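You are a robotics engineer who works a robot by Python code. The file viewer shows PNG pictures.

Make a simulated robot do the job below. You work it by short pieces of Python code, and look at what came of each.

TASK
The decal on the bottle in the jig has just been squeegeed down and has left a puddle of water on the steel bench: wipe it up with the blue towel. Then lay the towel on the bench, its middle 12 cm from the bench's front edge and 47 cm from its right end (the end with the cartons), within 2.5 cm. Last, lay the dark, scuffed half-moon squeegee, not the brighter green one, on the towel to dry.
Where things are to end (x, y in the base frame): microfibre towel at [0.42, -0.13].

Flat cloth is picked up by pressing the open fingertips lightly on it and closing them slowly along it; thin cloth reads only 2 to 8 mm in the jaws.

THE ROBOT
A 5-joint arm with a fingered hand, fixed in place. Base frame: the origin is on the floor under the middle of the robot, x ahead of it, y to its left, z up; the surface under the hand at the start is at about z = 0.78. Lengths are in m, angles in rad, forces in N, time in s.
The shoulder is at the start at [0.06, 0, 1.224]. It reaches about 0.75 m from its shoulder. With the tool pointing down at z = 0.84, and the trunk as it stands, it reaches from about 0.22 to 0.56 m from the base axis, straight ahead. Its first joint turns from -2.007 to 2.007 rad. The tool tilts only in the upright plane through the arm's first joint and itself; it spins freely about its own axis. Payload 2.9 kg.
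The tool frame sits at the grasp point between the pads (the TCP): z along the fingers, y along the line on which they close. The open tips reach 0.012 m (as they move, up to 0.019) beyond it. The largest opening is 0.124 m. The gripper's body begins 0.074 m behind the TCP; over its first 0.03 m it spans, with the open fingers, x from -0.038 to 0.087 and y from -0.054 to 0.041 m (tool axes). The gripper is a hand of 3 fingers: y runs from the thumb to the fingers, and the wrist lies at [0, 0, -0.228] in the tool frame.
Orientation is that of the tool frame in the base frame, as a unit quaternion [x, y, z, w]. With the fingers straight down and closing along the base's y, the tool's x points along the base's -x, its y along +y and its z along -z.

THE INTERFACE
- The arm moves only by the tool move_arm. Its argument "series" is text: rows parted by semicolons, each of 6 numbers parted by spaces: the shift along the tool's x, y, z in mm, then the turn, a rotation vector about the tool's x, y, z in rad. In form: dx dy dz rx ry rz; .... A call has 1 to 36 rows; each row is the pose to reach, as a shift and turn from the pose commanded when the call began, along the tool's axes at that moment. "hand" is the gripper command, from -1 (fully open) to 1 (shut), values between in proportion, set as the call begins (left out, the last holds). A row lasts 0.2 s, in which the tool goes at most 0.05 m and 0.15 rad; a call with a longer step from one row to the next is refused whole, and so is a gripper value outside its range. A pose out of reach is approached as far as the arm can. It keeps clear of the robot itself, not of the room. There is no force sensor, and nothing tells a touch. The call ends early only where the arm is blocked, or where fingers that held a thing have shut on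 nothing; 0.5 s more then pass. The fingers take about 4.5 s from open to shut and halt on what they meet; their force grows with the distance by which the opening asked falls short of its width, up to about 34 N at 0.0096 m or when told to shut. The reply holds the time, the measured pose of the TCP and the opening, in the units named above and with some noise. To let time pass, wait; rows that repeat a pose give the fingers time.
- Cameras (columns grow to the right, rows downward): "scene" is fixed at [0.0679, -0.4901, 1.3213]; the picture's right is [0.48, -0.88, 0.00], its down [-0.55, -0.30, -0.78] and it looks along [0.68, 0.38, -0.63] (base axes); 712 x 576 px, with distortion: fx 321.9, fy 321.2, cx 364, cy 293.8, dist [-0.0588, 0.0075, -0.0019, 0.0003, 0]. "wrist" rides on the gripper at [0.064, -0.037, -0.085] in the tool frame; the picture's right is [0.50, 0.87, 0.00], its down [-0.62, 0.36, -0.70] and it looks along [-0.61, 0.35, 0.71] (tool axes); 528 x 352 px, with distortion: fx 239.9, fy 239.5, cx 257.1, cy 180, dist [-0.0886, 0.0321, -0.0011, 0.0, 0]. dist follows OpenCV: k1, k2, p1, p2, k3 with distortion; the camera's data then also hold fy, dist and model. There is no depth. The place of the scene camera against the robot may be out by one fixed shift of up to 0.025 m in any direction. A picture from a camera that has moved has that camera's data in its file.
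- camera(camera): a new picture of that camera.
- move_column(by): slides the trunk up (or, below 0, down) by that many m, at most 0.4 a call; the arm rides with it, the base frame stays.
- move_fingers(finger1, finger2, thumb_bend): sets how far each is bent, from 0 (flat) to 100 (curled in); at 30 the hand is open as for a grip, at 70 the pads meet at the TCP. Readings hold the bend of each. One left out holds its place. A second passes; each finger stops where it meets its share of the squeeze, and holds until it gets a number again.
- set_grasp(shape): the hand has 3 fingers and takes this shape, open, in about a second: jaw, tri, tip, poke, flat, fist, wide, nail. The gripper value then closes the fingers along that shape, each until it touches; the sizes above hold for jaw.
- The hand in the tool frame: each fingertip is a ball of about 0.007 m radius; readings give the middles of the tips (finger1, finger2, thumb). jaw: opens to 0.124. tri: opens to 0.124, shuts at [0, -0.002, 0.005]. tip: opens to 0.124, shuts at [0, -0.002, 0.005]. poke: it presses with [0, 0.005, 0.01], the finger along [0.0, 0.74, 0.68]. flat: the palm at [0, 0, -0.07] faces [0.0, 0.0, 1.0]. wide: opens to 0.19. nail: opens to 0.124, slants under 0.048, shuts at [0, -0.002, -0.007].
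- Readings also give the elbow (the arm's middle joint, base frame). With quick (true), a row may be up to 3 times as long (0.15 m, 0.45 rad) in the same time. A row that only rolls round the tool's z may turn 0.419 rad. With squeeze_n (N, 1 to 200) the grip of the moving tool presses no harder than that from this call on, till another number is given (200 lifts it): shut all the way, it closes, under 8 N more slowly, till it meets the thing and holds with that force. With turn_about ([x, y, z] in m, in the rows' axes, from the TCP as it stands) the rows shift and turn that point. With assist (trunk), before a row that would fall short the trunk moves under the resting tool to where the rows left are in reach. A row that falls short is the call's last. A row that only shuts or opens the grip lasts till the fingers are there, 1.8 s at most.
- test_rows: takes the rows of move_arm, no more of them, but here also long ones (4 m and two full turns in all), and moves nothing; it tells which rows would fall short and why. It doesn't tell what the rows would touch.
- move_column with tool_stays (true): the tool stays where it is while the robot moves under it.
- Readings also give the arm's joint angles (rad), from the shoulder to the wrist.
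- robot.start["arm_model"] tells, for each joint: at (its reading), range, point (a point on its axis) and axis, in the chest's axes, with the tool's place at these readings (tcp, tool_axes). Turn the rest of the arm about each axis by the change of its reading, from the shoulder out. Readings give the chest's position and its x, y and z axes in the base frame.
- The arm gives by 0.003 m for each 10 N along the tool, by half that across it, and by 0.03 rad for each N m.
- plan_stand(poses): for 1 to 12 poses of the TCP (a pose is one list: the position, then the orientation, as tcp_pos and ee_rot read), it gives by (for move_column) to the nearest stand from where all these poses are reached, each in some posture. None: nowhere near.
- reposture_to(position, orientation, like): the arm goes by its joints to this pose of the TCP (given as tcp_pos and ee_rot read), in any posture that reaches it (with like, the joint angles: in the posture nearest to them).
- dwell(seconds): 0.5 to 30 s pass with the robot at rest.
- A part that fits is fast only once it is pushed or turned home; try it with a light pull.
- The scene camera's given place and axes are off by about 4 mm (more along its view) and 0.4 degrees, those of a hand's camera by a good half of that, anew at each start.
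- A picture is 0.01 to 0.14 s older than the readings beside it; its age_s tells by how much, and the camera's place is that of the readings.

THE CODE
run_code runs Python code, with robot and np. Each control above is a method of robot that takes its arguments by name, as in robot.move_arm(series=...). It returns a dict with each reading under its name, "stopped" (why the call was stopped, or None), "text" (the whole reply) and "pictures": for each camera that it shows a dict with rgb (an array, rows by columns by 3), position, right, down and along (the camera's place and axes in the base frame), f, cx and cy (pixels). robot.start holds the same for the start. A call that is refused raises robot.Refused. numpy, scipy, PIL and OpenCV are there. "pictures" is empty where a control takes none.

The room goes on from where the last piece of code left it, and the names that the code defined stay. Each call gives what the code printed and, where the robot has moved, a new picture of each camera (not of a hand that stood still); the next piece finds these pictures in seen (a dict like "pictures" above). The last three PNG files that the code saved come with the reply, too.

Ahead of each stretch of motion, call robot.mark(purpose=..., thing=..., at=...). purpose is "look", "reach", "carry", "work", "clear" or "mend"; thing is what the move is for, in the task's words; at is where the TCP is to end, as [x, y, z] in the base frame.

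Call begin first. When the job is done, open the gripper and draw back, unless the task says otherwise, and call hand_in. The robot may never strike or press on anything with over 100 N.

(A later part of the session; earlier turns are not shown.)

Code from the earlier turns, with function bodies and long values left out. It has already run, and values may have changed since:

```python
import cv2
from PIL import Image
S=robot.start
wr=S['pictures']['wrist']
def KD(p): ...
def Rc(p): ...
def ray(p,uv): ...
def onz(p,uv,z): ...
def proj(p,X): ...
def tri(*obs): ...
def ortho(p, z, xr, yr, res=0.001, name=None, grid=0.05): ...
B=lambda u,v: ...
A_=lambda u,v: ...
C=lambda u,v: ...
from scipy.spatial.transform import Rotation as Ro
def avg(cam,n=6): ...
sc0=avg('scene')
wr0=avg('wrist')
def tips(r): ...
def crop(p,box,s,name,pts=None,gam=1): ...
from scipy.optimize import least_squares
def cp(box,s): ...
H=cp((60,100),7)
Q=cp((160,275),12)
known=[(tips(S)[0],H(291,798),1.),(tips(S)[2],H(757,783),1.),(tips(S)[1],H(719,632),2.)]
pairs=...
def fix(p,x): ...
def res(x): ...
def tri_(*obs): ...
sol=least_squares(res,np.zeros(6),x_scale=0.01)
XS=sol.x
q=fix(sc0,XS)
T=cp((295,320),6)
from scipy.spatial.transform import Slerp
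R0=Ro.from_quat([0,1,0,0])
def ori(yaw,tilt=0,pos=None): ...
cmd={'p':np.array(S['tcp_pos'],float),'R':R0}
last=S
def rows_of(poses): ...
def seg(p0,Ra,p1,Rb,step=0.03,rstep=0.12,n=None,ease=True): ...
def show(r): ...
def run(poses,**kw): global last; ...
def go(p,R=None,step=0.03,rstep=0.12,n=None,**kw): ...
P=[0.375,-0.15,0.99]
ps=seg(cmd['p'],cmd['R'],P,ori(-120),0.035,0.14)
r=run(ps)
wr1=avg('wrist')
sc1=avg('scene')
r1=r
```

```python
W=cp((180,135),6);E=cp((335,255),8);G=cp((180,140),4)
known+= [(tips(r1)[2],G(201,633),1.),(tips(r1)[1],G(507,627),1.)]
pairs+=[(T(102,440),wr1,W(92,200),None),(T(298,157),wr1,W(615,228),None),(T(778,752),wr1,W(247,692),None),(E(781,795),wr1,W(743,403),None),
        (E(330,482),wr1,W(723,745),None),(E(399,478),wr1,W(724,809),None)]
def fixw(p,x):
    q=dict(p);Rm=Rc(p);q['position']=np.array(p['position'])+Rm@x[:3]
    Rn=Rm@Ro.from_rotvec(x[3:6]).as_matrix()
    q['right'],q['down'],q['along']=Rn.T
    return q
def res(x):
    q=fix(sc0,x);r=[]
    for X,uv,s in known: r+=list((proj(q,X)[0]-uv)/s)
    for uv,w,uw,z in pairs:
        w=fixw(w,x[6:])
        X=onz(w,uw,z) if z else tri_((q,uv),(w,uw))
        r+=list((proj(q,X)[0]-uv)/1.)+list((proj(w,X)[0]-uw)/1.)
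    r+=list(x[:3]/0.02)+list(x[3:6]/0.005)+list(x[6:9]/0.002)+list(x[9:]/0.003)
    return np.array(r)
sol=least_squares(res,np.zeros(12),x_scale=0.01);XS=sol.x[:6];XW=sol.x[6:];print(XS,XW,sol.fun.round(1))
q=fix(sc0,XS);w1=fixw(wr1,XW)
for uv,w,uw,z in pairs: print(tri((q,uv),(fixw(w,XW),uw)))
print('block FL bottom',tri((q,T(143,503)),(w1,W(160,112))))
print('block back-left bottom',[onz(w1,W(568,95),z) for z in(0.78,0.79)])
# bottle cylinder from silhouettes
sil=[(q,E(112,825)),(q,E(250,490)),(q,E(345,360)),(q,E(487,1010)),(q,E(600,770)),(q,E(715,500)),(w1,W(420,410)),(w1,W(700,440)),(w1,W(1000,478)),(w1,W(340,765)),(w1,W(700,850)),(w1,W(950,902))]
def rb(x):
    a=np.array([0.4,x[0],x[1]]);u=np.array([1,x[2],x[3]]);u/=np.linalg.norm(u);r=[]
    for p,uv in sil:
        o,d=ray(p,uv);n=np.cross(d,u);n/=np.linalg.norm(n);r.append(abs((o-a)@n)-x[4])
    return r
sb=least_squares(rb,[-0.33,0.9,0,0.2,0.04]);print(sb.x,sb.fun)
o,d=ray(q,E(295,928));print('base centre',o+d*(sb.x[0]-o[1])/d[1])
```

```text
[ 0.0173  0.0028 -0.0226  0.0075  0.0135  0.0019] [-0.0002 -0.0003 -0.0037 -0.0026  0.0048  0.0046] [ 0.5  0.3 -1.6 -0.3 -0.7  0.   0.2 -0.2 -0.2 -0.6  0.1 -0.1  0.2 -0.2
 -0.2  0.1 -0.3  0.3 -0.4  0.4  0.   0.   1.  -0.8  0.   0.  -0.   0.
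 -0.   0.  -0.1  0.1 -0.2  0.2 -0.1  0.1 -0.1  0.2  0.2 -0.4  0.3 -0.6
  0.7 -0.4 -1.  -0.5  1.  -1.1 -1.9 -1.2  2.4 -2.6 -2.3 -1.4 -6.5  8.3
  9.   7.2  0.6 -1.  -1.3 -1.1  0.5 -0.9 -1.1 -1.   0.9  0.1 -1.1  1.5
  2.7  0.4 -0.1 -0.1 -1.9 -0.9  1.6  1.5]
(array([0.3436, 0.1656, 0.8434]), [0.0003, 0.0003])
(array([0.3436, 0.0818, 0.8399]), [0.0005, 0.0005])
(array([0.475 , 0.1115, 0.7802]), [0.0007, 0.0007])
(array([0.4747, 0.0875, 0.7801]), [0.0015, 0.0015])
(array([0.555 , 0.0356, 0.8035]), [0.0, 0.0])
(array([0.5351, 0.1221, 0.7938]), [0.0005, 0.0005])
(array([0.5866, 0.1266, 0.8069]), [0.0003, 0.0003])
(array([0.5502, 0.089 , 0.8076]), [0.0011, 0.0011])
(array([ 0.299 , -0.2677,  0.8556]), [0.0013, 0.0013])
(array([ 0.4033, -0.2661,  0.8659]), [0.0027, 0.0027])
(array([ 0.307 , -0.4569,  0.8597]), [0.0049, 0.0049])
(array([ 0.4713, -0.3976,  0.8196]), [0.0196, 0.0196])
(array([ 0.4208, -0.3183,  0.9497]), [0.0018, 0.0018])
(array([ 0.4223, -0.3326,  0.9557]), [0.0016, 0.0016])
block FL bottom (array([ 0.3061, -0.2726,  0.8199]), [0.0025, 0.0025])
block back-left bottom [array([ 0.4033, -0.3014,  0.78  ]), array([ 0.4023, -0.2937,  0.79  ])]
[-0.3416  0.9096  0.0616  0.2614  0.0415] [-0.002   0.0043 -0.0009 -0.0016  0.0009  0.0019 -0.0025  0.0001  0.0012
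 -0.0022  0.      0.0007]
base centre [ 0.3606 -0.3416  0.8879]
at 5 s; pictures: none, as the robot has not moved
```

```python
pairs[11]=(E(781,795),wr1,W(958,395),None)
sol=least_squares(res,np.zeros(12),x_scale=0.01,loss='soft_l1');XS=sol.x[:6];XW=sol.x[6:];print(XS,XW,sol.fun.round(1))
q=fix(sc0,XS);w1=fixw(wr1,XW)
for uv,w,uw,z in pairs: print(tri((q,uv),(fixw(w,XW),uw)))
print('block FL bottom',tri((q,T(143,503)),(w1,W(160,112))))
print('block back-left bottom',[onz(w1,W(568,95),z) for z in(0.78,0.79,0.80,0.81,0.82)])
sb=least_squares(rb,[-0.33,0.9,0,0.2,0.04]);print(sb.x,sb.fun)
o,d=ray(q,E(295,928));print('base centre',o+d*(sb.x[0]-o[1])/d[1])
a=ortho(q,0.85,(0.25,0.5),(-0.5,-0.2),0.0005,None,0.02)
b=ortho(w1,0.85,(0.25,0.5),(-0.5,-0.2),0.0005,None,0.02)
Image.fromarray((255*(np.hstack([a,b])/255)**0.6).astype('u1')).save('a.png')
ortho(w1,0.78,(0.2,0.7),(-0.7,0.0),0.0007,'b.png')
```

```text
[ 0.0128  0.0045 -0.0211 -0.0006  0.0018  0.001 ] [-0.0003  0.0007 -0.0013 -0.0004 -0.0011  0.0004] [ 0.8 -0.6 -1.  -0.4 -0.4 -0.1  0.1  0.  -0.4  0.4  0.3 -0.1  0.5 -0.4
 -0.   0.  -0.1  0.1 -0.5  0.6  0.   0.   1.  -0.5  0.   0.  -0.1  0.2
 -0.2  0.3 -0.2  0.3 -0.3  0.5 -0.2  0.3 -0.3  0.5  0.1 -0.2  0.2 -0.3
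 -0.1  0.1  0.2  0.1  0.2 -0.2 -0.3 -0.2  1.3 -1.4 -1.2 -0.8 -0.   0.
  0.   0.  -0.1  0.2  0.3  0.3 -0.2  0.4  0.5  0.4  0.6  0.2 -1.1 -0.1
  0.4  0.2 -0.2  0.4 -0.6 -0.1 -0.4  0.1]
(array([0.3459, 0.1645, 0.8418]), [0.0007, 0.0007])
(array([0.3459, 0.0807, 0.8389]), [0.0001, 0.0001])
(array([0.4774, 0.1095, 0.7807]), [0.001, 0.001])
(array([0.4772, 0.0856, 0.7806]), [0.0012, 0.0012])
(array([0.5572, 0.0339, 0.8051]), [0.0006, 0.0006])
(array([0.5372, 0.12  , 0.795 ]), [0.001, 0.001])
(array([0.5883, 0.1245, 0.8085]), [0.001, 0.001])
(array([0.5521, 0.0872, 0.809 ]), [0.0006, 0.0006])
(array([ 0.2991, -0.2687,  0.8568]), [0.0002, 0.0002])
(array([ 0.4031, -0.2669,  0.8673]), [0.0004, 0.0004])
(array([ 0.3072, -0.458 ,  0.8599]), [0.0026, 0.0026])
(array([ 0.5203, -0.3993,  0.7987]), [0.0001, 0.0001])
(array([ 0.4208, -0.3184,  0.9504]), [0.0004, 0.0004])
(array([ 0.4223, -0.3326,  0.9563]), [0.0007, 0.0007])
block FL bottom (array([ 0.3062, -0.2737,  0.8212]), [0.0006, 0.0006])
block back-left bottom [array([ 0.4007, -0.3018,  0.78  ]), array([ 0.3998, -0.2941,  0.79  ]), array([ 0.3989, -0.2864,  0.8   ]), array([ 0.398 , -0.2787,  0.81  ]), array([ 0.3971, -0.271 ,  0.82  ])]
[-0.3416  0.9096  0.0616  0.2614  0.0415] [-0.002   0.0043 -0.0009 -0.0016  0.0009  0.0019 -0.0025  0.0001  0.0012
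 -0.0022  0.      0.0007]
base centre [ 0.3647 -0.3416  0.8861]
at 5 s; pictures: a.png, b.png
```

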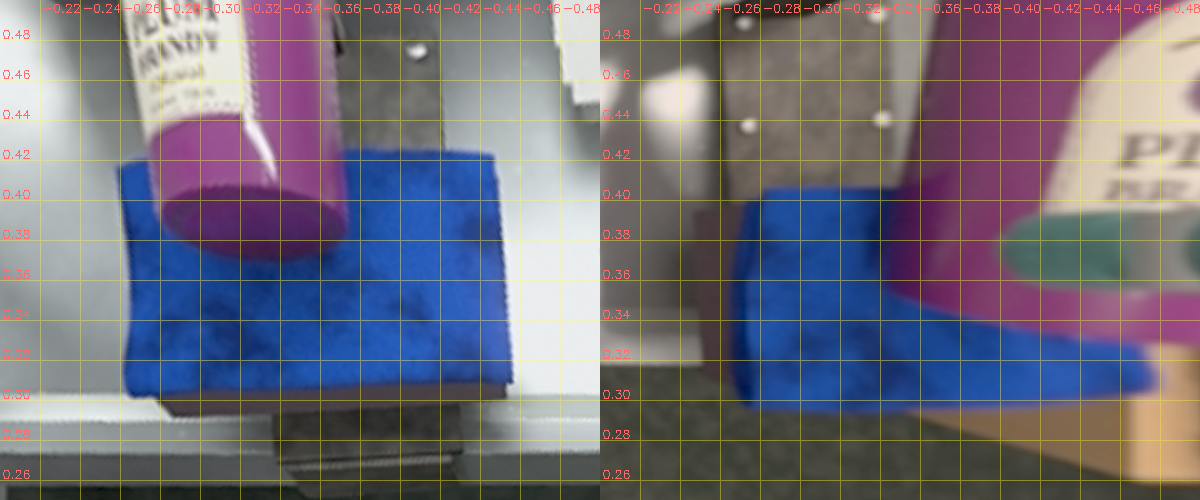

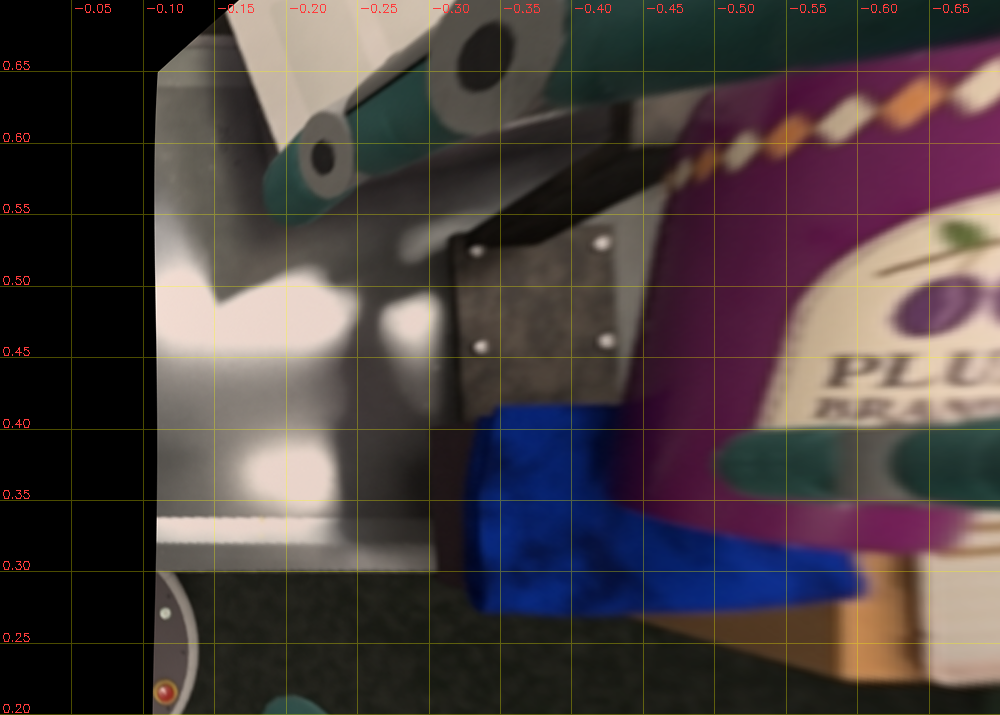

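```python
sil=[(q,E(118,805)),(q,E(160,715)),(q,E(255,490)),(q,E(345,358)),(q,E(490,1005)),(q,E(540,895)),(q,E(605,745)),(q,E(712,505)),(w1,W(450,408)),(w1,W(610,428)),(w1,W(800,453)),(w1,W(1000,478)),(w1,W(370,770)),(w1,W(700,848)),(w1,W(800,872)),(w1,W(950,902))]
rim=[(q,E(106,850)),(q,E(180,815)),(q,E(300,843)),(q,E(420,920)),(q,E(478,1005)),(q,E(420,1041)),(q,E(300,1017)),(q,E(180,940)),(w1,W(385,420)),(w1,W(345,500)),(w1,W(322,600)),(w1,W(320,700))]
surf=[np.array([0.4208,-0.3184,0.9504]),np.array([0.4223,-0.3326,0.9563])]
def rb(x):
    a=x[:3];u=np.array([1,x[3],x[4]]);u/=np.linalg.norm(u);r=[]
    for p,uv in sil:
        o,d=ray(p,uv);n=np.cross(d,u);n/=np.linalg.norm(n);r.append(abs((o-a)@n)-x[5])
    c=circ(a,u,x[5]-0.001)
    for p,uv in rim:
        o,d=ray(p,uv);r.append(np.linalg.norm(np.cross(c-o,d),axis=1).min())
    for s in surf: r.append(np.linalg.norm(np.cross(s-a,u))-x[5])
    return np.array(r)*1000
def circ(a,u,r,n=1500):
    e1=np.cross(u,[0,0,1.]);e1/=np.linalg.norm(e1);e2=np.cross(u,e1);t=np.linspace(0,2*np.pi,n)[:,None]
    return a+r*(np.cos(t)*e1+np.sin(t)*e2)
sb=least_squares(rb,[0.35,-0.345,0.91,0,0.2,0.04],diff_step=1e-4,x_scale=[.01,.01,.01,.1,.1,.01]);print(sb.x,sb.fun.round(1))
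bx=sb.x;bu=np.array([1,bx[3],bx[4]]);bu/=np.linalg.norm(bu)
cc=np.vstack([circ(bx[:3]+bu*s,bu,bx[5],40) for s in(0,0.12)])
print(cc[:40].min(0),cc[:40].max(0))
crop(w1,(180,135,390,305),5,'a.png',cc,0.6)
crop(q,(300,255,455,455),5,'b.png',cc,0.7)
```

```text
[ 0.3556 -0.3447  0.8974  0.062   0.2576  0.0414] [-1.2 -0.3  4.   0.1 -0.7  0.   0.5  2.1 -1.5 -0.6  0.1  0.9 -2.2 -0.3
  0.5  0.6  1.3  0.1  1.2  0.2  1.1  0.1  1.1  1.   0.2  0.9  1.   0.2
 -0.3 -0.4]
[ 0.345  -0.386   0.8573] [ 0.3662 -0.3034  0.9375]
at 5 s; pictures: a.png, b.png
```

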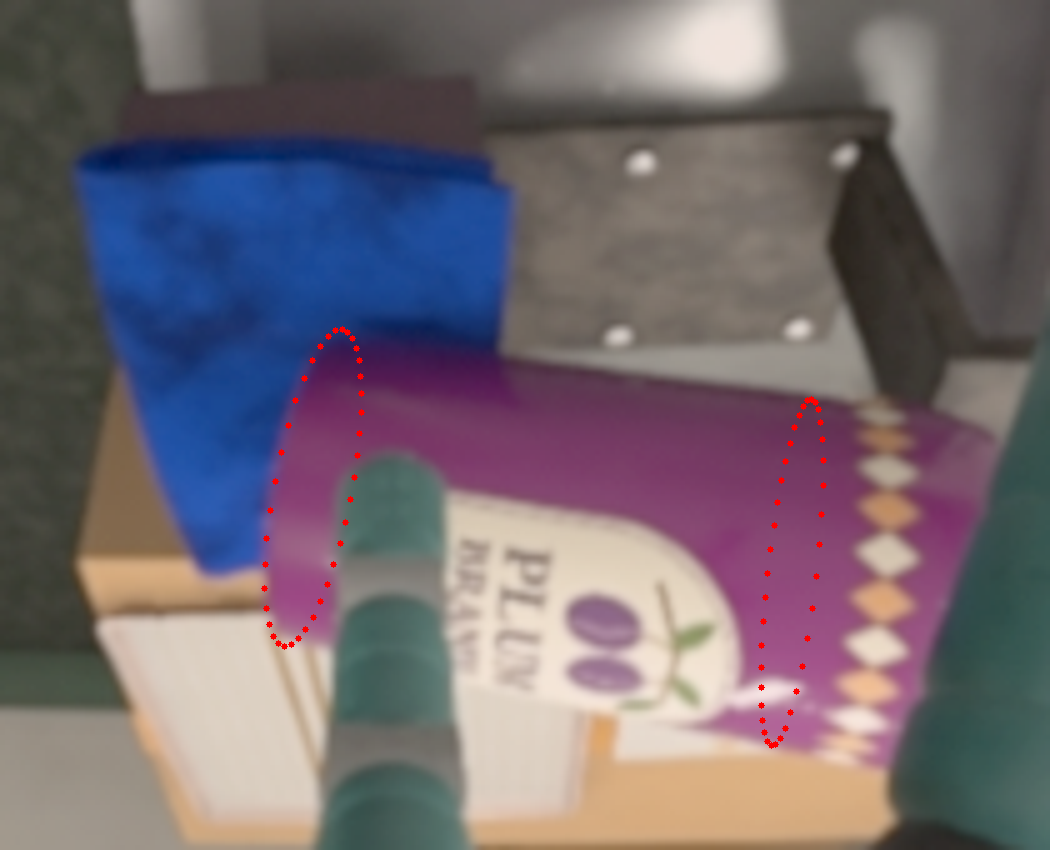

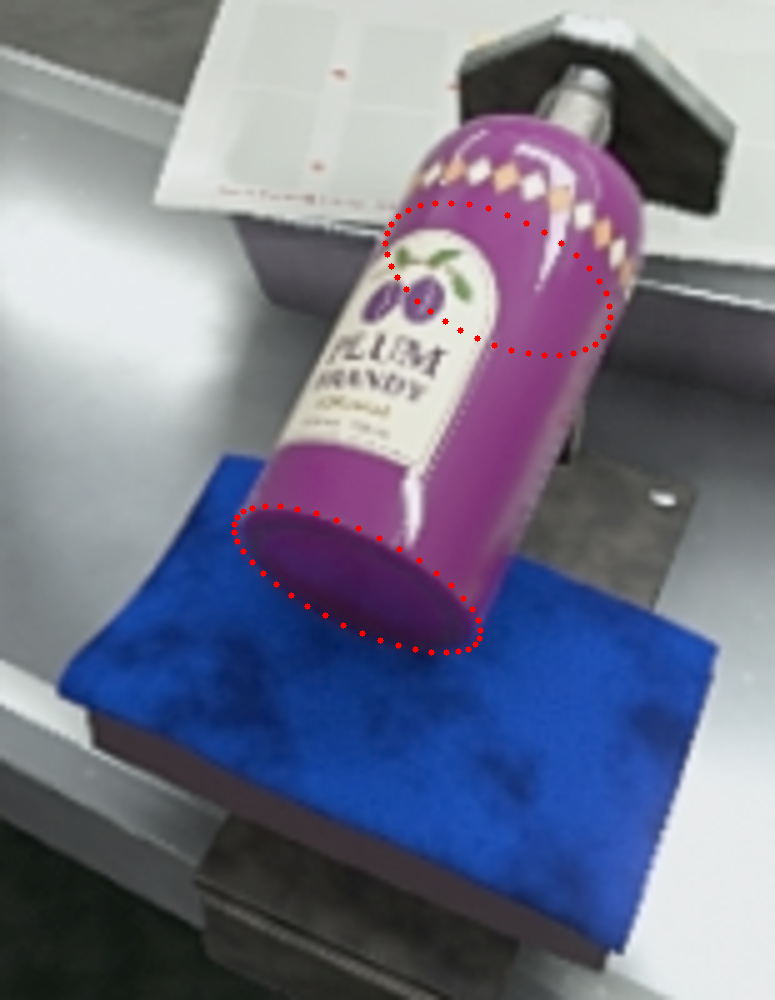

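```python
def onplane(p,uv,pt,n):
    o,d=ray(p,uv);return o+d*((pt-o)@n)/(d@n)
t0=np.array(S['tcp_pos']);e=np.array([-0.866,0.5,0]);n=np.array([-0.5,-0.866,0])
for nm,uv,off in[('base',(315,462),0),('mid',(263,620),0.009),('dist',(271,733),0.008),('tip',(291,798),0)]:
    X=onplane(q,H(*uv),t0+n*off,n)-t0;print(nm,round(X@e,4),round(X[2],4))
w0=fixw(wr0,XW)
for nm,uv,off in[('base',(780,640),0),('mid',(850,337),0.009),('dist',(831,212),0.008),('tip',(820,185),0)]:
    X=onplane(w0,C(*uv),t0+n*off,n)-t0;print(nm,round(X@e,4),round(X[2],4))
t1=np.array(r1['tcp_pos'])
for uv in[(219,385),(432,355),(228,420),(425,400),(200,225),(384,205),(167,115),(380,115)]:
    o,d=ray(q,G(*uv));s=((t1-o)[:2]@d[:2])/(d[:2]@d[:2]);X=o+s*d-t1;print('body',np.hypot(*X[:2]).round(4),X[2].round(4))
pts=[[0.3062,-0.2737,z] for z in(0.82,0.83,0.84,0.85,0.86)]+[[0.3145,-0.452,z] for z in(0.82,0.83,0.84,0.85,0.86)]
crop(q,(305,375,355,425),16,'a.png',pts,0.5)
crop(q,(400,365,460,460),10,'b.png',pts,0.5)
crop(w1,(188,142,292,192),12,'c.png',pts+[[0.397,-0.271,z] for z in(0.82,0.83,0.84,0.85,0.86)],0.5)
```

```text
base 0.0321 0.0701
mid 0.0555 0.0396
dist 0.0652 0.0131
tip 0.0695 -0.0061
base 0.033 0.0719
mid 0.0535 0.0425
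dist 0.0628 0.0165
tip 0.0688 -0.0027
body 0.0371 0.0925
body 0.0388 0.0906
body 0.0373 0.0783
body 0.0335 0.0723
body 0.0295 0.15
body 0.0308 0.1483
body 0.0309 0.1862
body 0.0343 0.1785
at 5 s; pictures: a.png, b.png, c.png
```

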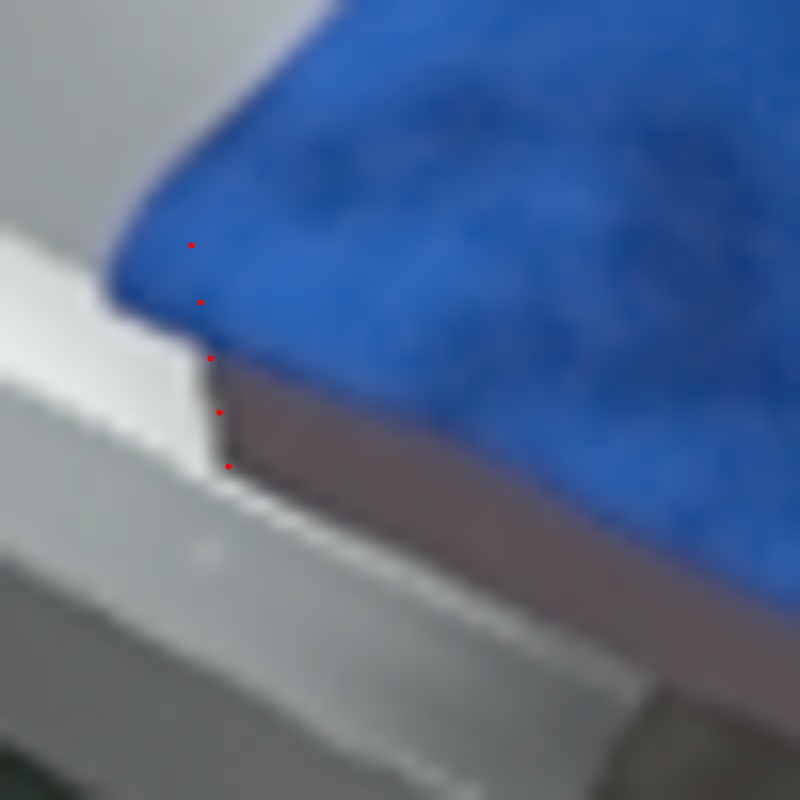

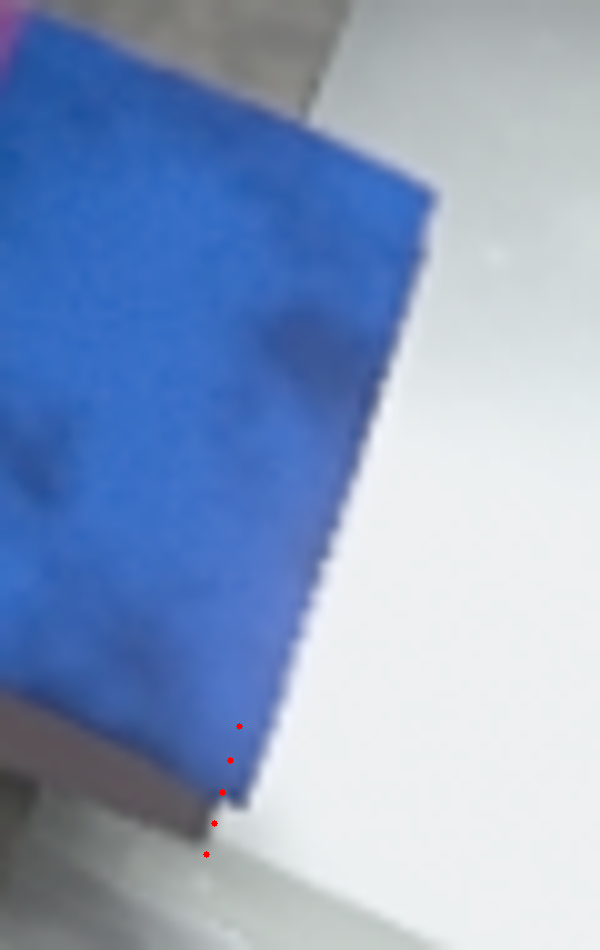

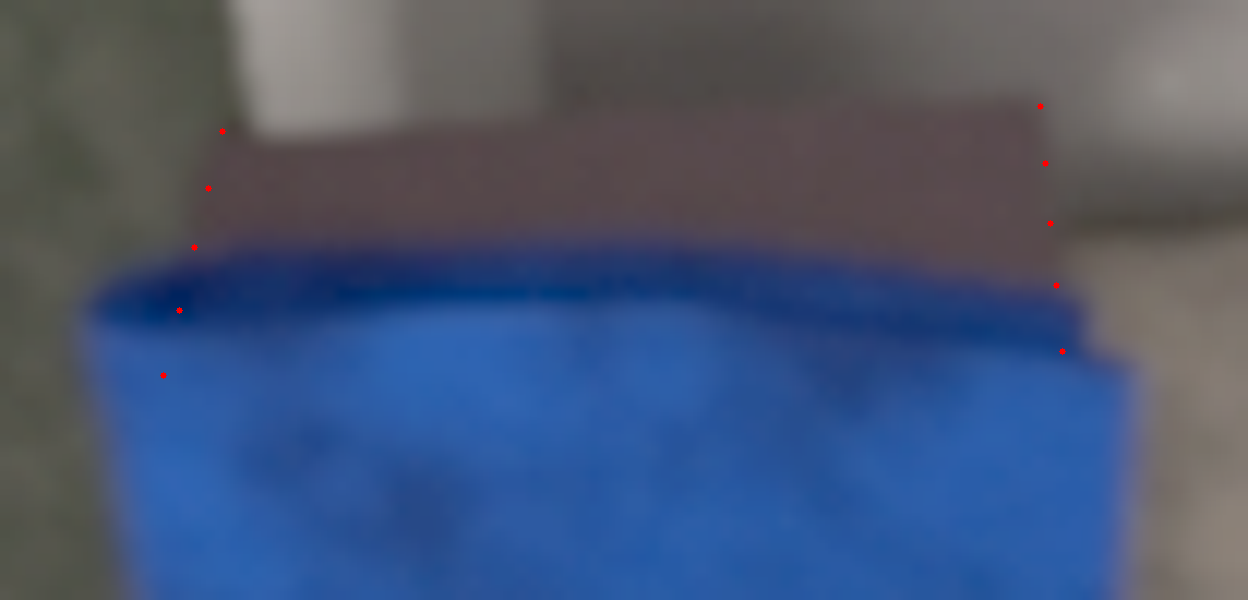

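```python
def bez(ctrl,Rb=None,step=0.03,rstep=0.12,n=None):
    Ra=cmd['R'];Rb=Ra if Rb is None else Rb
    Cn=np.array([cmd['p']]+[np.array(c,float) for c in ctrl])
    t=np.linspace(0,1,400)[:,None,None];Pn=np.repeat(Cn[None],400,0)
    while Pn.shape[1]>1: Pn=Pn[:,:-1]*(1-t)+Pn[:,1:]*t
    Pn=Pn[:,0];L=np.r_[0,np.cumsum(np.linalg.norm(np.diff(Pn,axis=0),axis=1))]
    if n is None:n=max(1,int(np.ceil(1.25*max(L[-1]/step,(Ra.inv()*Rb).magnitude()/rstep))))
    s=np.arange(1,n+1)/n;s=0.5*s+0.5*(3*s*s-2*s**3)
    sl=Slerp([0,1],Ro.concatenate([Ra,Rb]))
    return [(np.array([np.interp(a*L[-1],L,Pn[:,i]) for i in range(3)]),sl(min(1,a))) for a in s]
P=[0.322,-0.392,0.965]
ps=bez([[0.32,-0.28,1.0],[0.315,-0.392,1.0],P],ori(-62),n=13)
print(robot.test_rows(series=rows_of(ps))['text'])
robot.mark(purpose='reach',thing='blue towel',at=[0.327,-0.392,0.875])
r=run(ps,hand=0.0);r2=r
print(r['fingertips'])
wr2=avg('wrist');sc2=avg('scene');w2=fixw(wr2,XW)
crop(w2,(0,0,528,352),2,'a.png',cc,0.7)
crop(fix(sc2,XS),(280,230,520,470),4,'b.png',tips(r),0.8)
```

```text
every row is in reach
fingertips at the last pose, as now bent (base frame): [[0.324, -0.325, 0.961], [0.38, -0.429, 0.961], [0.261, -0.425, 0.961]]
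t 8.3 stopped None tcp [0.3218, -0.3932, 0.968] err mm [-0.2 -1.2  3. ] rot err [-0.003 -0.001 -0.   ] open 0.0616 bend [50.0, 50.0, 50.0]
[[0.0313, 0.0184, 0.0046], [-0.0328, 0.0188, 0.0048], [-0.0006, -0.0378, 0.0046]]
at 8 s; pictures: scene, wrist, a.png, b.png
```

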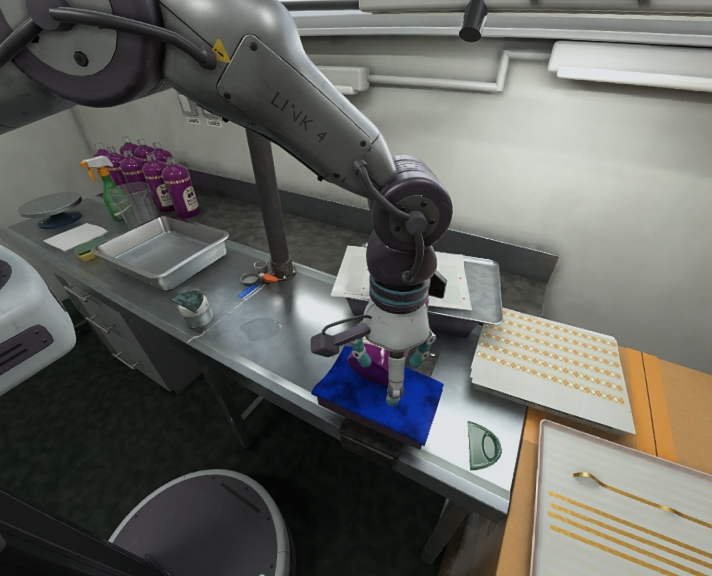

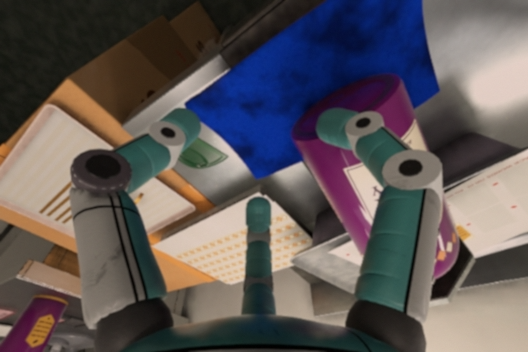

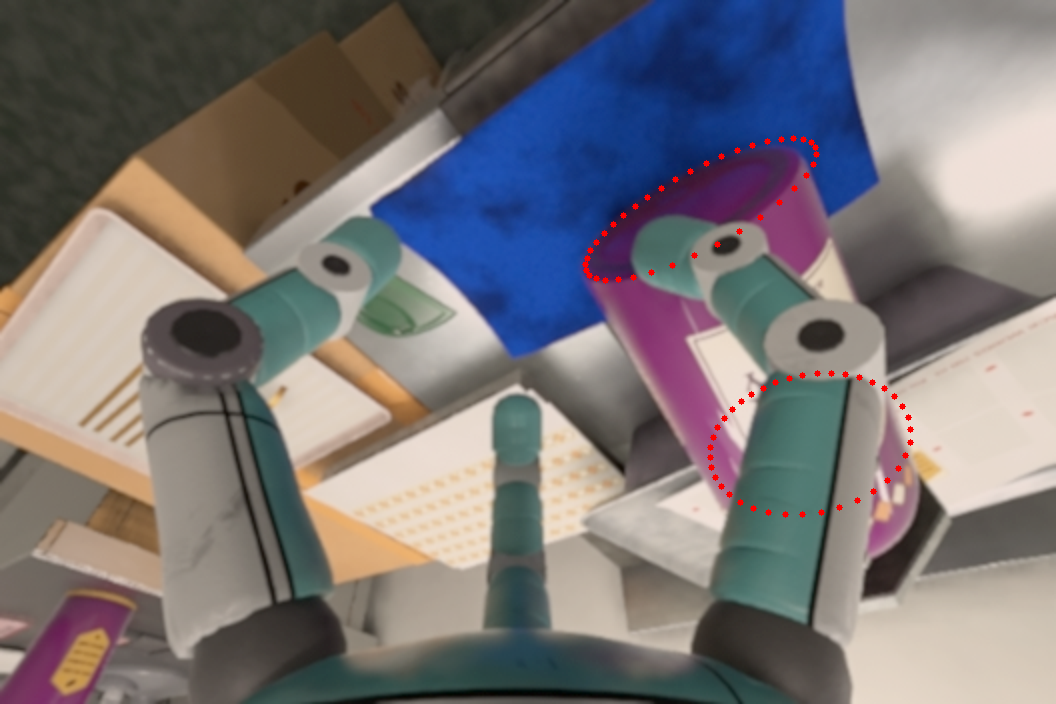

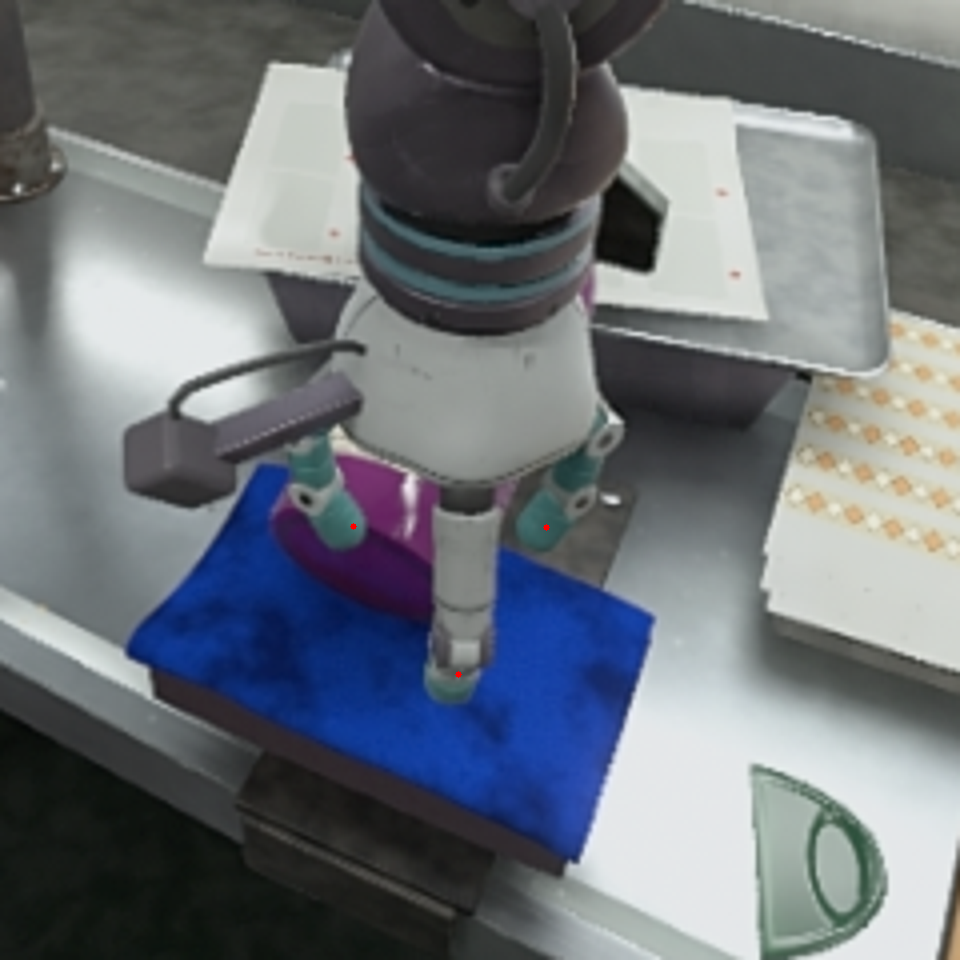

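```python
rs=[robot.camera(camera='wrist') for _ in range(6)]
print([x.get('tcp_pos') for x in rs]);print(r2['text'])
J=cp((280,230),4)
known+= [(tips(r2)[0],J(346,530),1.),(tips(r2)[1],J(537,531),1.),(tips(r2)[2],J(450,680),1.)]
pairs+=[(T(298,157),wr2,C(878,182),None),(T(892,385),wr2,C(513,358),None),(T(778,752),wr2,C(370,209),None),(A_(712,803),wr2,C(456,313),0.783)]
sol=least_squares(res,np.zeros(12),x_scale=0.01,loss='soft_l1');XS=sol.x[:6];XW=sol.x[6:];print(XS,XW,sol.fun.round(1))
q=fix(sc0,XS);w1=fixw(wr1,XW);w2=fixw(wr2,XW)
for uv,w,uw,z in pairs: print(tri((q,uv),(fixw(w,XW),uw)))
print('BL from wrists',tri((w1,W(615,228)),(w2,C(878,182))))
sil=[(q,E(118,805)),(q,E(160,715)),(q,E(345,358)),(q,E(490,1005)),(q,E(540,895)),(q,E(605,745)),(q,E(712,505)),(w1,W(450,408)),(w1,W(610,428)),(w1,W(800,453)),(w1,W(1000,478)),(w1,W(370,770)),(w1,W(700,848)),(w1,W(800,872)),(w1,W(950,902)),(w2,C(605,320)),(w2,C(660,412)),(w2,C(815,180)),(w2,C(852,285))]
rim=[(q,E(106,850)),(q,E(180,815)),(q,E(300,843)),(q,E(420,920)),(q,E(478,1005)),(q,E(420,1041)),(q,E(300,1017)),(q,E(180,940)),(w1,W(385,420)),(w1,W(345,500)),(w1,W(322,600)),(w1,W(320,700)),(w2,C(700,172)),(w2,C(780,146)),(w2,C(610,235))]
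surf=[tri_((q,pairs[i][0]),(w1,pairs[i][2])) for i in(12,13)]
sb=least_squares(rb,[0.35,-0.345,0.91,0,0.2,0.04],diff_step=1e-4,x_scale=[.01,.01,.01,.1,.1,.01]);print(sb.x,sb.fun.round(1))
bx=sb.x;bu=np.array([1,bx[3],bx[4]]);bu/=np.linalg.norm(bu)
cc=np.vstack([circ(bx[:3]+bu*s,bu,bx[5],40) for s in(0,0.12)]);print(cc[:40].min(0),cc[:40].max(0))
def sweep(pa,pb,xr,yr,zs,ch=2):
    out=[]
    for z in zs:
        a=ortho(pa,z,xr,yr,0.001,None,0)[...,ch].astype('f4');b=ortho(pb,z,xr,yr,0.001,None,0)[...,ch].astype('f4')
        f=lambda a:cv2.GaussianBlur(a,(0,0),1.2)-cv2.GaussianBlur(a,(0,0),8)
        out.append(np.corrcoef(f(a).ravel(),f(b).ravel())[0,1])
    i=int(np.argmax(out));return round(zs[i],4),round(out[i],2)
zs=np.arange(0.84,0.885,0.001)
for xr,yr in[((0.315,0.36),(-0.44,-0.395)),((0.36,0.40),(-0.44,-0.40)),((0.312,0.35),(-0.39,-0.34)),((0.315,0.35),(-0.335,-0.285))]:
    print(xr,yr,sweep(q,w2,xr,yr,zs),sweep(q,w1,xr,yr,zs),sweep(w1,w2,xr,yr,zs))
a=ortho(q,0.863,(0.25,0.5),(-0.5,-0.2),0.0005,None,0.02)
b=ortho(w2,0.863,(0.25,0.5),(-0.5,-0.2),0.0005,None,0.02)
Image.fromarray((255*(np.hstack([a,b])/255)**0.6).astype('u1')).save('a.png')
```

```text
[None, None, None, None, None, None]
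clock: 8.3
tcp_pos: [0.3218, -0.3932, 0.968]
ee_rot: [0.515, 0.857, -0.001, 0.001]
opening: 0.0616
shape: jaw
bend: [50.0, 50.0, 50.0]
fingertips: [[0.0313, 0.0184, 0.0046], [-0.0328, 0.0188, 0.0048], [-0.0006, -0.0378, 0.0046]]
joint angles: [0.984, 1.124, 0.0, 1.173, 0.0, 0.843, -1.471]
elbow: [0.2144, -0.2332, 1.3202]
joints allow a turn about the tool's z of: [4.363, -1.396]
trunk travel left (down, up): [-0.765, 0.225]
chest position: [0.0002, -0.0004, 1.2239]
chest axes: [[1.0, 0.0, -0.0003], [0.0, 1.0, 0.0006], [0.0003, -0.0006, 1.0]]
[ 0.0145  0.0022 -0.0177 -0.0029  0.0044  0.0049] [ 0.0008  0.0008 -0.0019 -0.0008 -0.0001 -0.0001] [ 1.4 -0.5 -0.8 -0.1 -0.3  0.  -0.2  0.3 -1.1  0.9  0.2 -0.4  0.6 -0.2
  0.1 -0.7  0.3 -0.1  0.4 -0.4 -0.1  0.1 -0.2  0.2 -0.9  0.3  0.   0.
  0.5 -0.8  0.   0.  -0.1  0.2 -0.2  0.3 -0.2  0.2 -0.3  0.4 -0.2  0.3
 -0.2  0.4  0.1 -0.2  0.2 -0.3 -0.2  0.1  0.2  0.1  0.2 -0.2 -0.3 -0.2
  1.1 -1.1 -1.  -0.7 -0.   0.1  0.1  0.  -0.2  0.3  0.5  0.4 -0.3  0.5
  0.7  0.6 -0.  -0.1 -0.2 -0.1 -0.   0.1  0.1  0.1  0.2 -0.2 -0.1 -0.4
  0.   0.9  0.   0.   0.7  0.1 -0.9 -0.6  0.9  1.   0.4  0.4 -0.9 -0.3
 -0.  -0. ]
(array([0.3453, 0.166 , 0.8404]), [0.0006, 0.0006])
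(array([0.3455, 0.0816, 0.8377]), [0.0003, 0.0003])
(array([0.4777, 0.1108, 0.7789]), [0.001, 0.001])
(array([0.4775, 0.0868, 0.7789]), [0.0012, 0.0012])
(array([0.5579, 0.0348, 0.8036]), [0.0007, 0.0007])
(array([0.5377, 0.1214, 0.7932]), [0.0008, 0.0008])
(array([0.589 , 0.126 , 0.8069]), [0.0009, 0.0009])
(array([0.5527, 0.0884, 0.8074]), [0.0006, 0.0006])
(array([ 0.3001, -0.2696,  0.8561]), [0.0003, 0.0003])
(array([ 0.4046, -0.2676,  0.8668]), [0.0004, 0.0004])
(array([ 0.3088, -0.4601,  0.8595]), [0.0022, 0.0022])
(array([ 0.5227, -0.4006,  0.798 ]), [0.0001, 0.0001])
(array([ 0.4226, -0.3193,  0.9506]), [0.0006, 0.0006])
(array([ 0.4241, -0.3336,  0.9565]), [0.0009, 0.0009])
(array([ 0.3849, -0.2807,  0.8931]), [0.0001, 0.0001])
(array([ 0.4106, -0.45  ,  0.8688]), [0.0002, 0.0002])
(array([ 0.3074, -0.4595,  0.8586]), [0.0004, 0.0004])
(array([ 0.4206, -0.505 ,  0.7846]), [0.0007, 0.0007])
BL from wrists (array([ 0.4055, -0.2685,  0.8666]), [0.0005, 0.0005])
[ 0.3575 -0.3464  0.8972  0.0629  0.2579  0.0416] [-0.8  0.2  0.8 -1.1 -0.4 -0.   1.4 -1.2 -0.3  0.4  1.3 -2.5 -0.5  0.2
  0.4  0.9  2.2 -0.1 -0.4  0.8  0.1  1.3  0.2  1.4  0.2  1.2  0.7  0.5
  1.5  1.6  0.4  0.9  0.2  2.3  0.2 -0.1]
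[ 0.3468 -0.3879  0.8569] [ 0.3682 -0.3049  0.9375]
(0.315, 0.36) (-0.44, -0.395) (np.float64(0.863), np.float64(0.99)) (np.float64(0.861), np.float64(0.42)) (np.float64(0.86), np.float64(0.43))
(0.36, 0.4) (-0.44, -0.4) (np.float64(0.864), np.float64(0.95)) (np.float64(0.849), np.float64(0.28)) (np.float64(0.852), np.float64(0.02))
(0.312, 0.35) (-0.39, -0.34) (np.float64(0.865), np.float64(0.95)) (np.float64(0.861), np.float64(0.59)) (np.float64(0.86), np.float64(0.57))
(0.315, 0.35) (-0.335, -0.285) (np.float64(0.87), np.float64(0.61)) (np.float64(0.864), np.float64(0.87)) (np.float64(0.84), np.float64(0.43))
at 8 s; pictures: a.png
```

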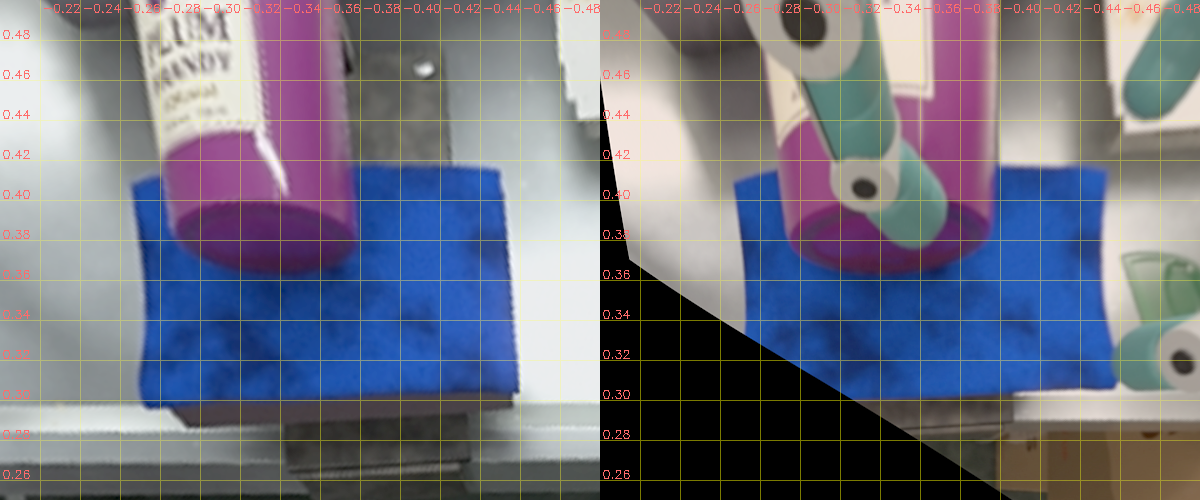

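```python
def tcp_from_cam(p):
    Rt=Rc(p)@Rct.T
    return np.array(p['position'])-Rt@np.array([0.064,-0.037,-0.085])
Rct=Ro.from_quat(S['ee_rot']).as_matrix().T@Rc(wr)
print(Rct)
for p,r in[(wr0,S),(wr1,r1),(wr2,r2)]: print(tcp_from_cam(p),r['tcp_pos'])
for x in rs: print(tcp_from_cam(x['pictures']['wrist']))
print(rs[0]['text'])
```

```text
[[ 0.4998 -0.6196 -0.6053]
 [ 0.8661  0.3565  0.3503]
 [-0.0013 -0.6993  0.7148]]
[0.3634 0.1293 1.0753] [0.3623, 0.1288, 1.0755]
[ 0.3745 -0.1509  0.9868] [0.3737, -0.1516, 0.9878]
[ 0.3212 -0.3939  0.9665] [0.3218, -0.3932, 0.968]
[ 0.3212 -0.3939  0.9665]
[ 0.3212 -0.3939  0.9665]
[ 0.3212 -0.3939  0.9665]
[ 0.3212 -0.3939  0.9665]
[ 0.3212 -0.3939  0.9665]
[ 0.3212 -0.3939  0.9665]
taken
at 8 s; pictures: none, as the robot has not moved
```

```python
R=cmd['R']
ps=[(np.array(p),R) for p in [[0.324,-0.395,0.95],[0.326,-0.396,0.928],[0.328,-0.396,0.906],[0.328,-0.396,0.89],[0.328,-0.396,0.879],[0.328,-0.396,0.873],[0.328,-0.396,0.870],[0.328,-0.396,0.868]]]
r=run(ps);print(r['fingertips'],r['joint angles'],r['chest position'])
def look(box=(280,260,500,480),s=4,gam=0.7):
    global wc,scn
    wc=fixw(avg('wrist',4),XW);scn=fix(avg('scene',4),XS)
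    print('tcp by cam',tcp_from_cam(avg('wrist',1)))
    crop(wc,(0,0,528,352),2,'a.png',None,gam);crop(scn,box,s,'b.png',None,gam)
look()
```

```text
t 10.2 stopped None tcp [0.3293, -0.3966, 0.8692] err mm [ 1.3 -0.6  1.2] rot err [-0.003 -0.001 -0.   ] open 0.0616 bend [50.0, 50.0, 50.0]
[[0.0313, 0.0184, 0.0046], [-0.0328, 0.0188, 0.0048], [-0.0006, -0.0378, 0.0046]] [0.976, 1.424, 0.0, 0.932, 0.0, 0.782, -1.463] [0.0001, -0.0001, 1.224]
tcp by cam [ 0.3298 -0.3979  0.8677]
at 10 s; pictures: scene, wrist, a.png, b.png
```

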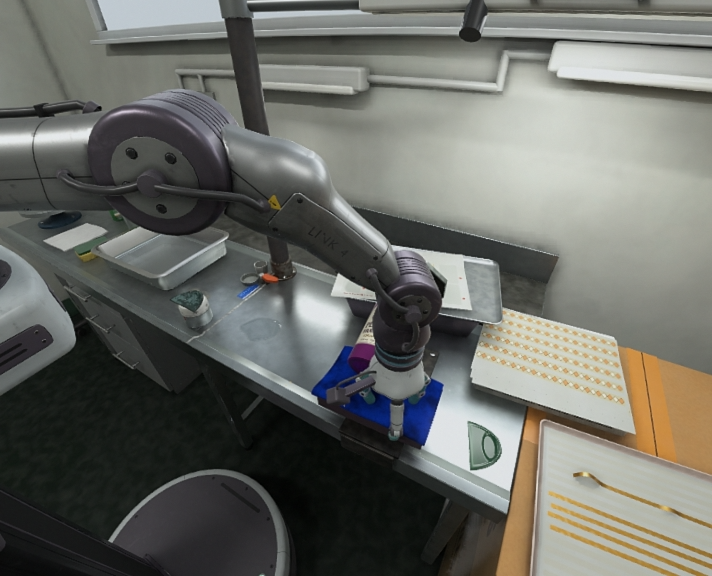

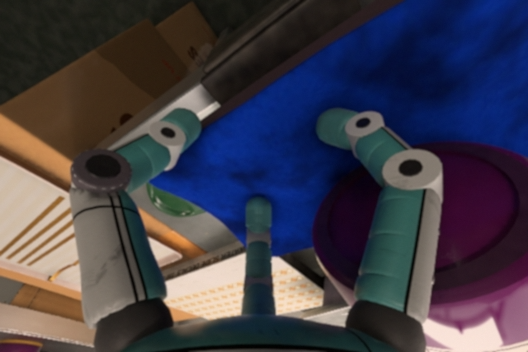

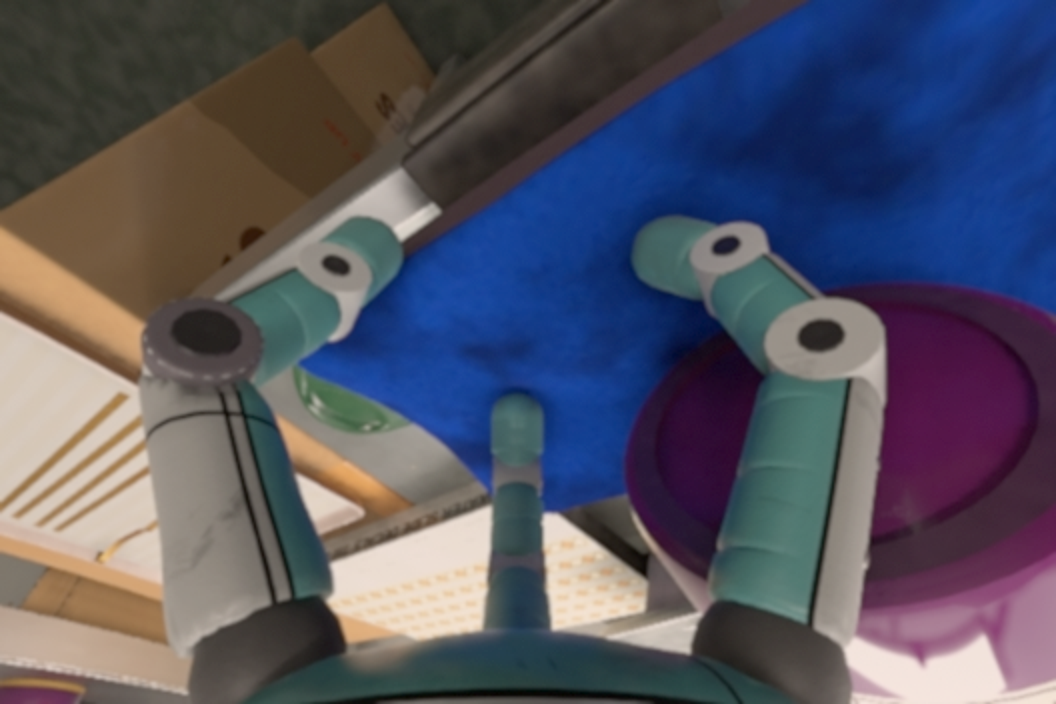

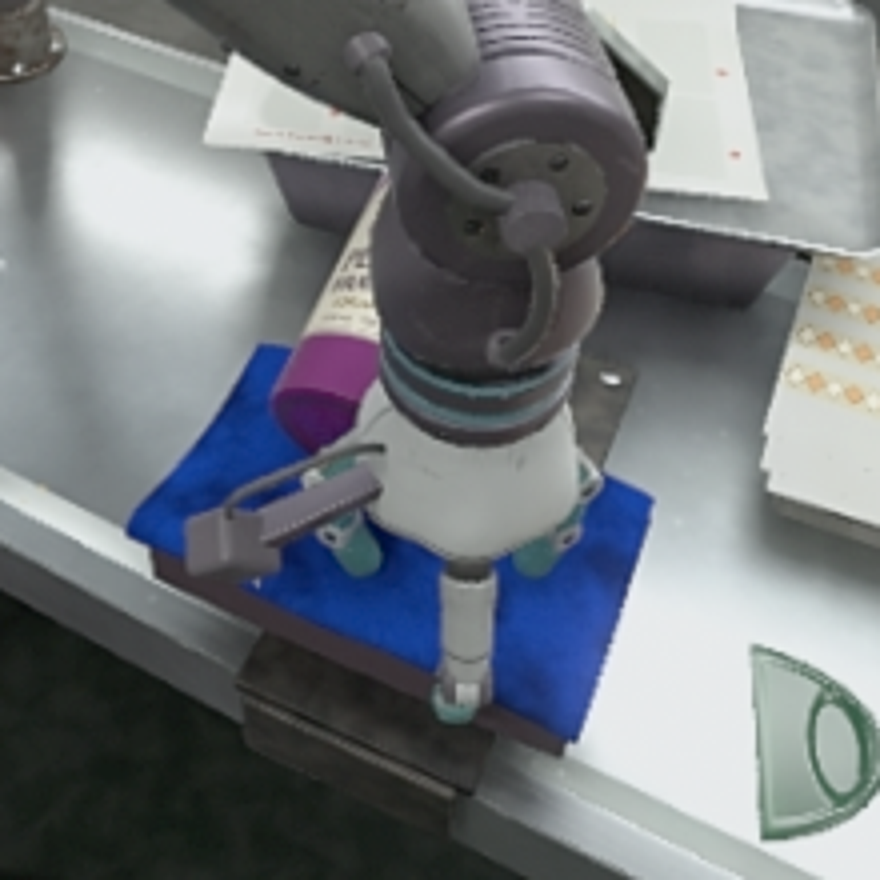

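```python
w3,s3=wc,scn
r=go([0.328,-0.396,0.865],n=2);print(r['fingertips'],r['joint angles'],r['chest position'])
look()
for xr,yr in[((0.315,0.35),(-0.405,-0.375)),((0.312,0.345),(-0.345,-0.31)),((0.315,0.345),(-0.445,-0.415))]:
    print(xr,yr,sweep(scn,wc,xr,yr,zs),sweep(q,wc,xr,yr,zs),sweep(q,w3,xr,yr,zs))
```

```text
t 10.9 stopped None tcp [0.3296, -0.3973, 0.8681] err mm [ 1.6 -1.3  3.1] rot err [-0.007 -0.003 -0.002] open 0.0614 bend [50.0, 50.0, 50.0]
[[0.0313, 0.0184, 0.0046], [-0.033, 0.0185, 0.0048], [-0.0006, -0.0378, 0.0046]] [0.976, 1.426, 0.0, 0.934, 0.0, 0.775, -1.464] [-0.0001, 0.0003, 1.2245]
tcp by cam [ 0.3282 -0.3966  0.8684]
(0.315, 0.35) (-0.405, -0.375) (np.float64(0.885), np.float64(0.41)) (np.float64(0.862), np.float64(0.94)) (np.float64(0.863), np.float64(0.92))
(0.312, 0.345) (-0.345, -0.31) (np.float64(0.84), np.float64(0.29)) (np.float64(0.845), np.float64(0.86)) (np.float64(0.871), np.float64(0.87))
(0.315, 0.345) (-0.445, -0.415) (np.float64(0.861), np.float64(0.84)) (np.float64(0.86), np.float64(0.94)) (np.float64(0.86), np.float64(0.95))
at 11 s; pictures: scene, wrist, a.png, b.png
```

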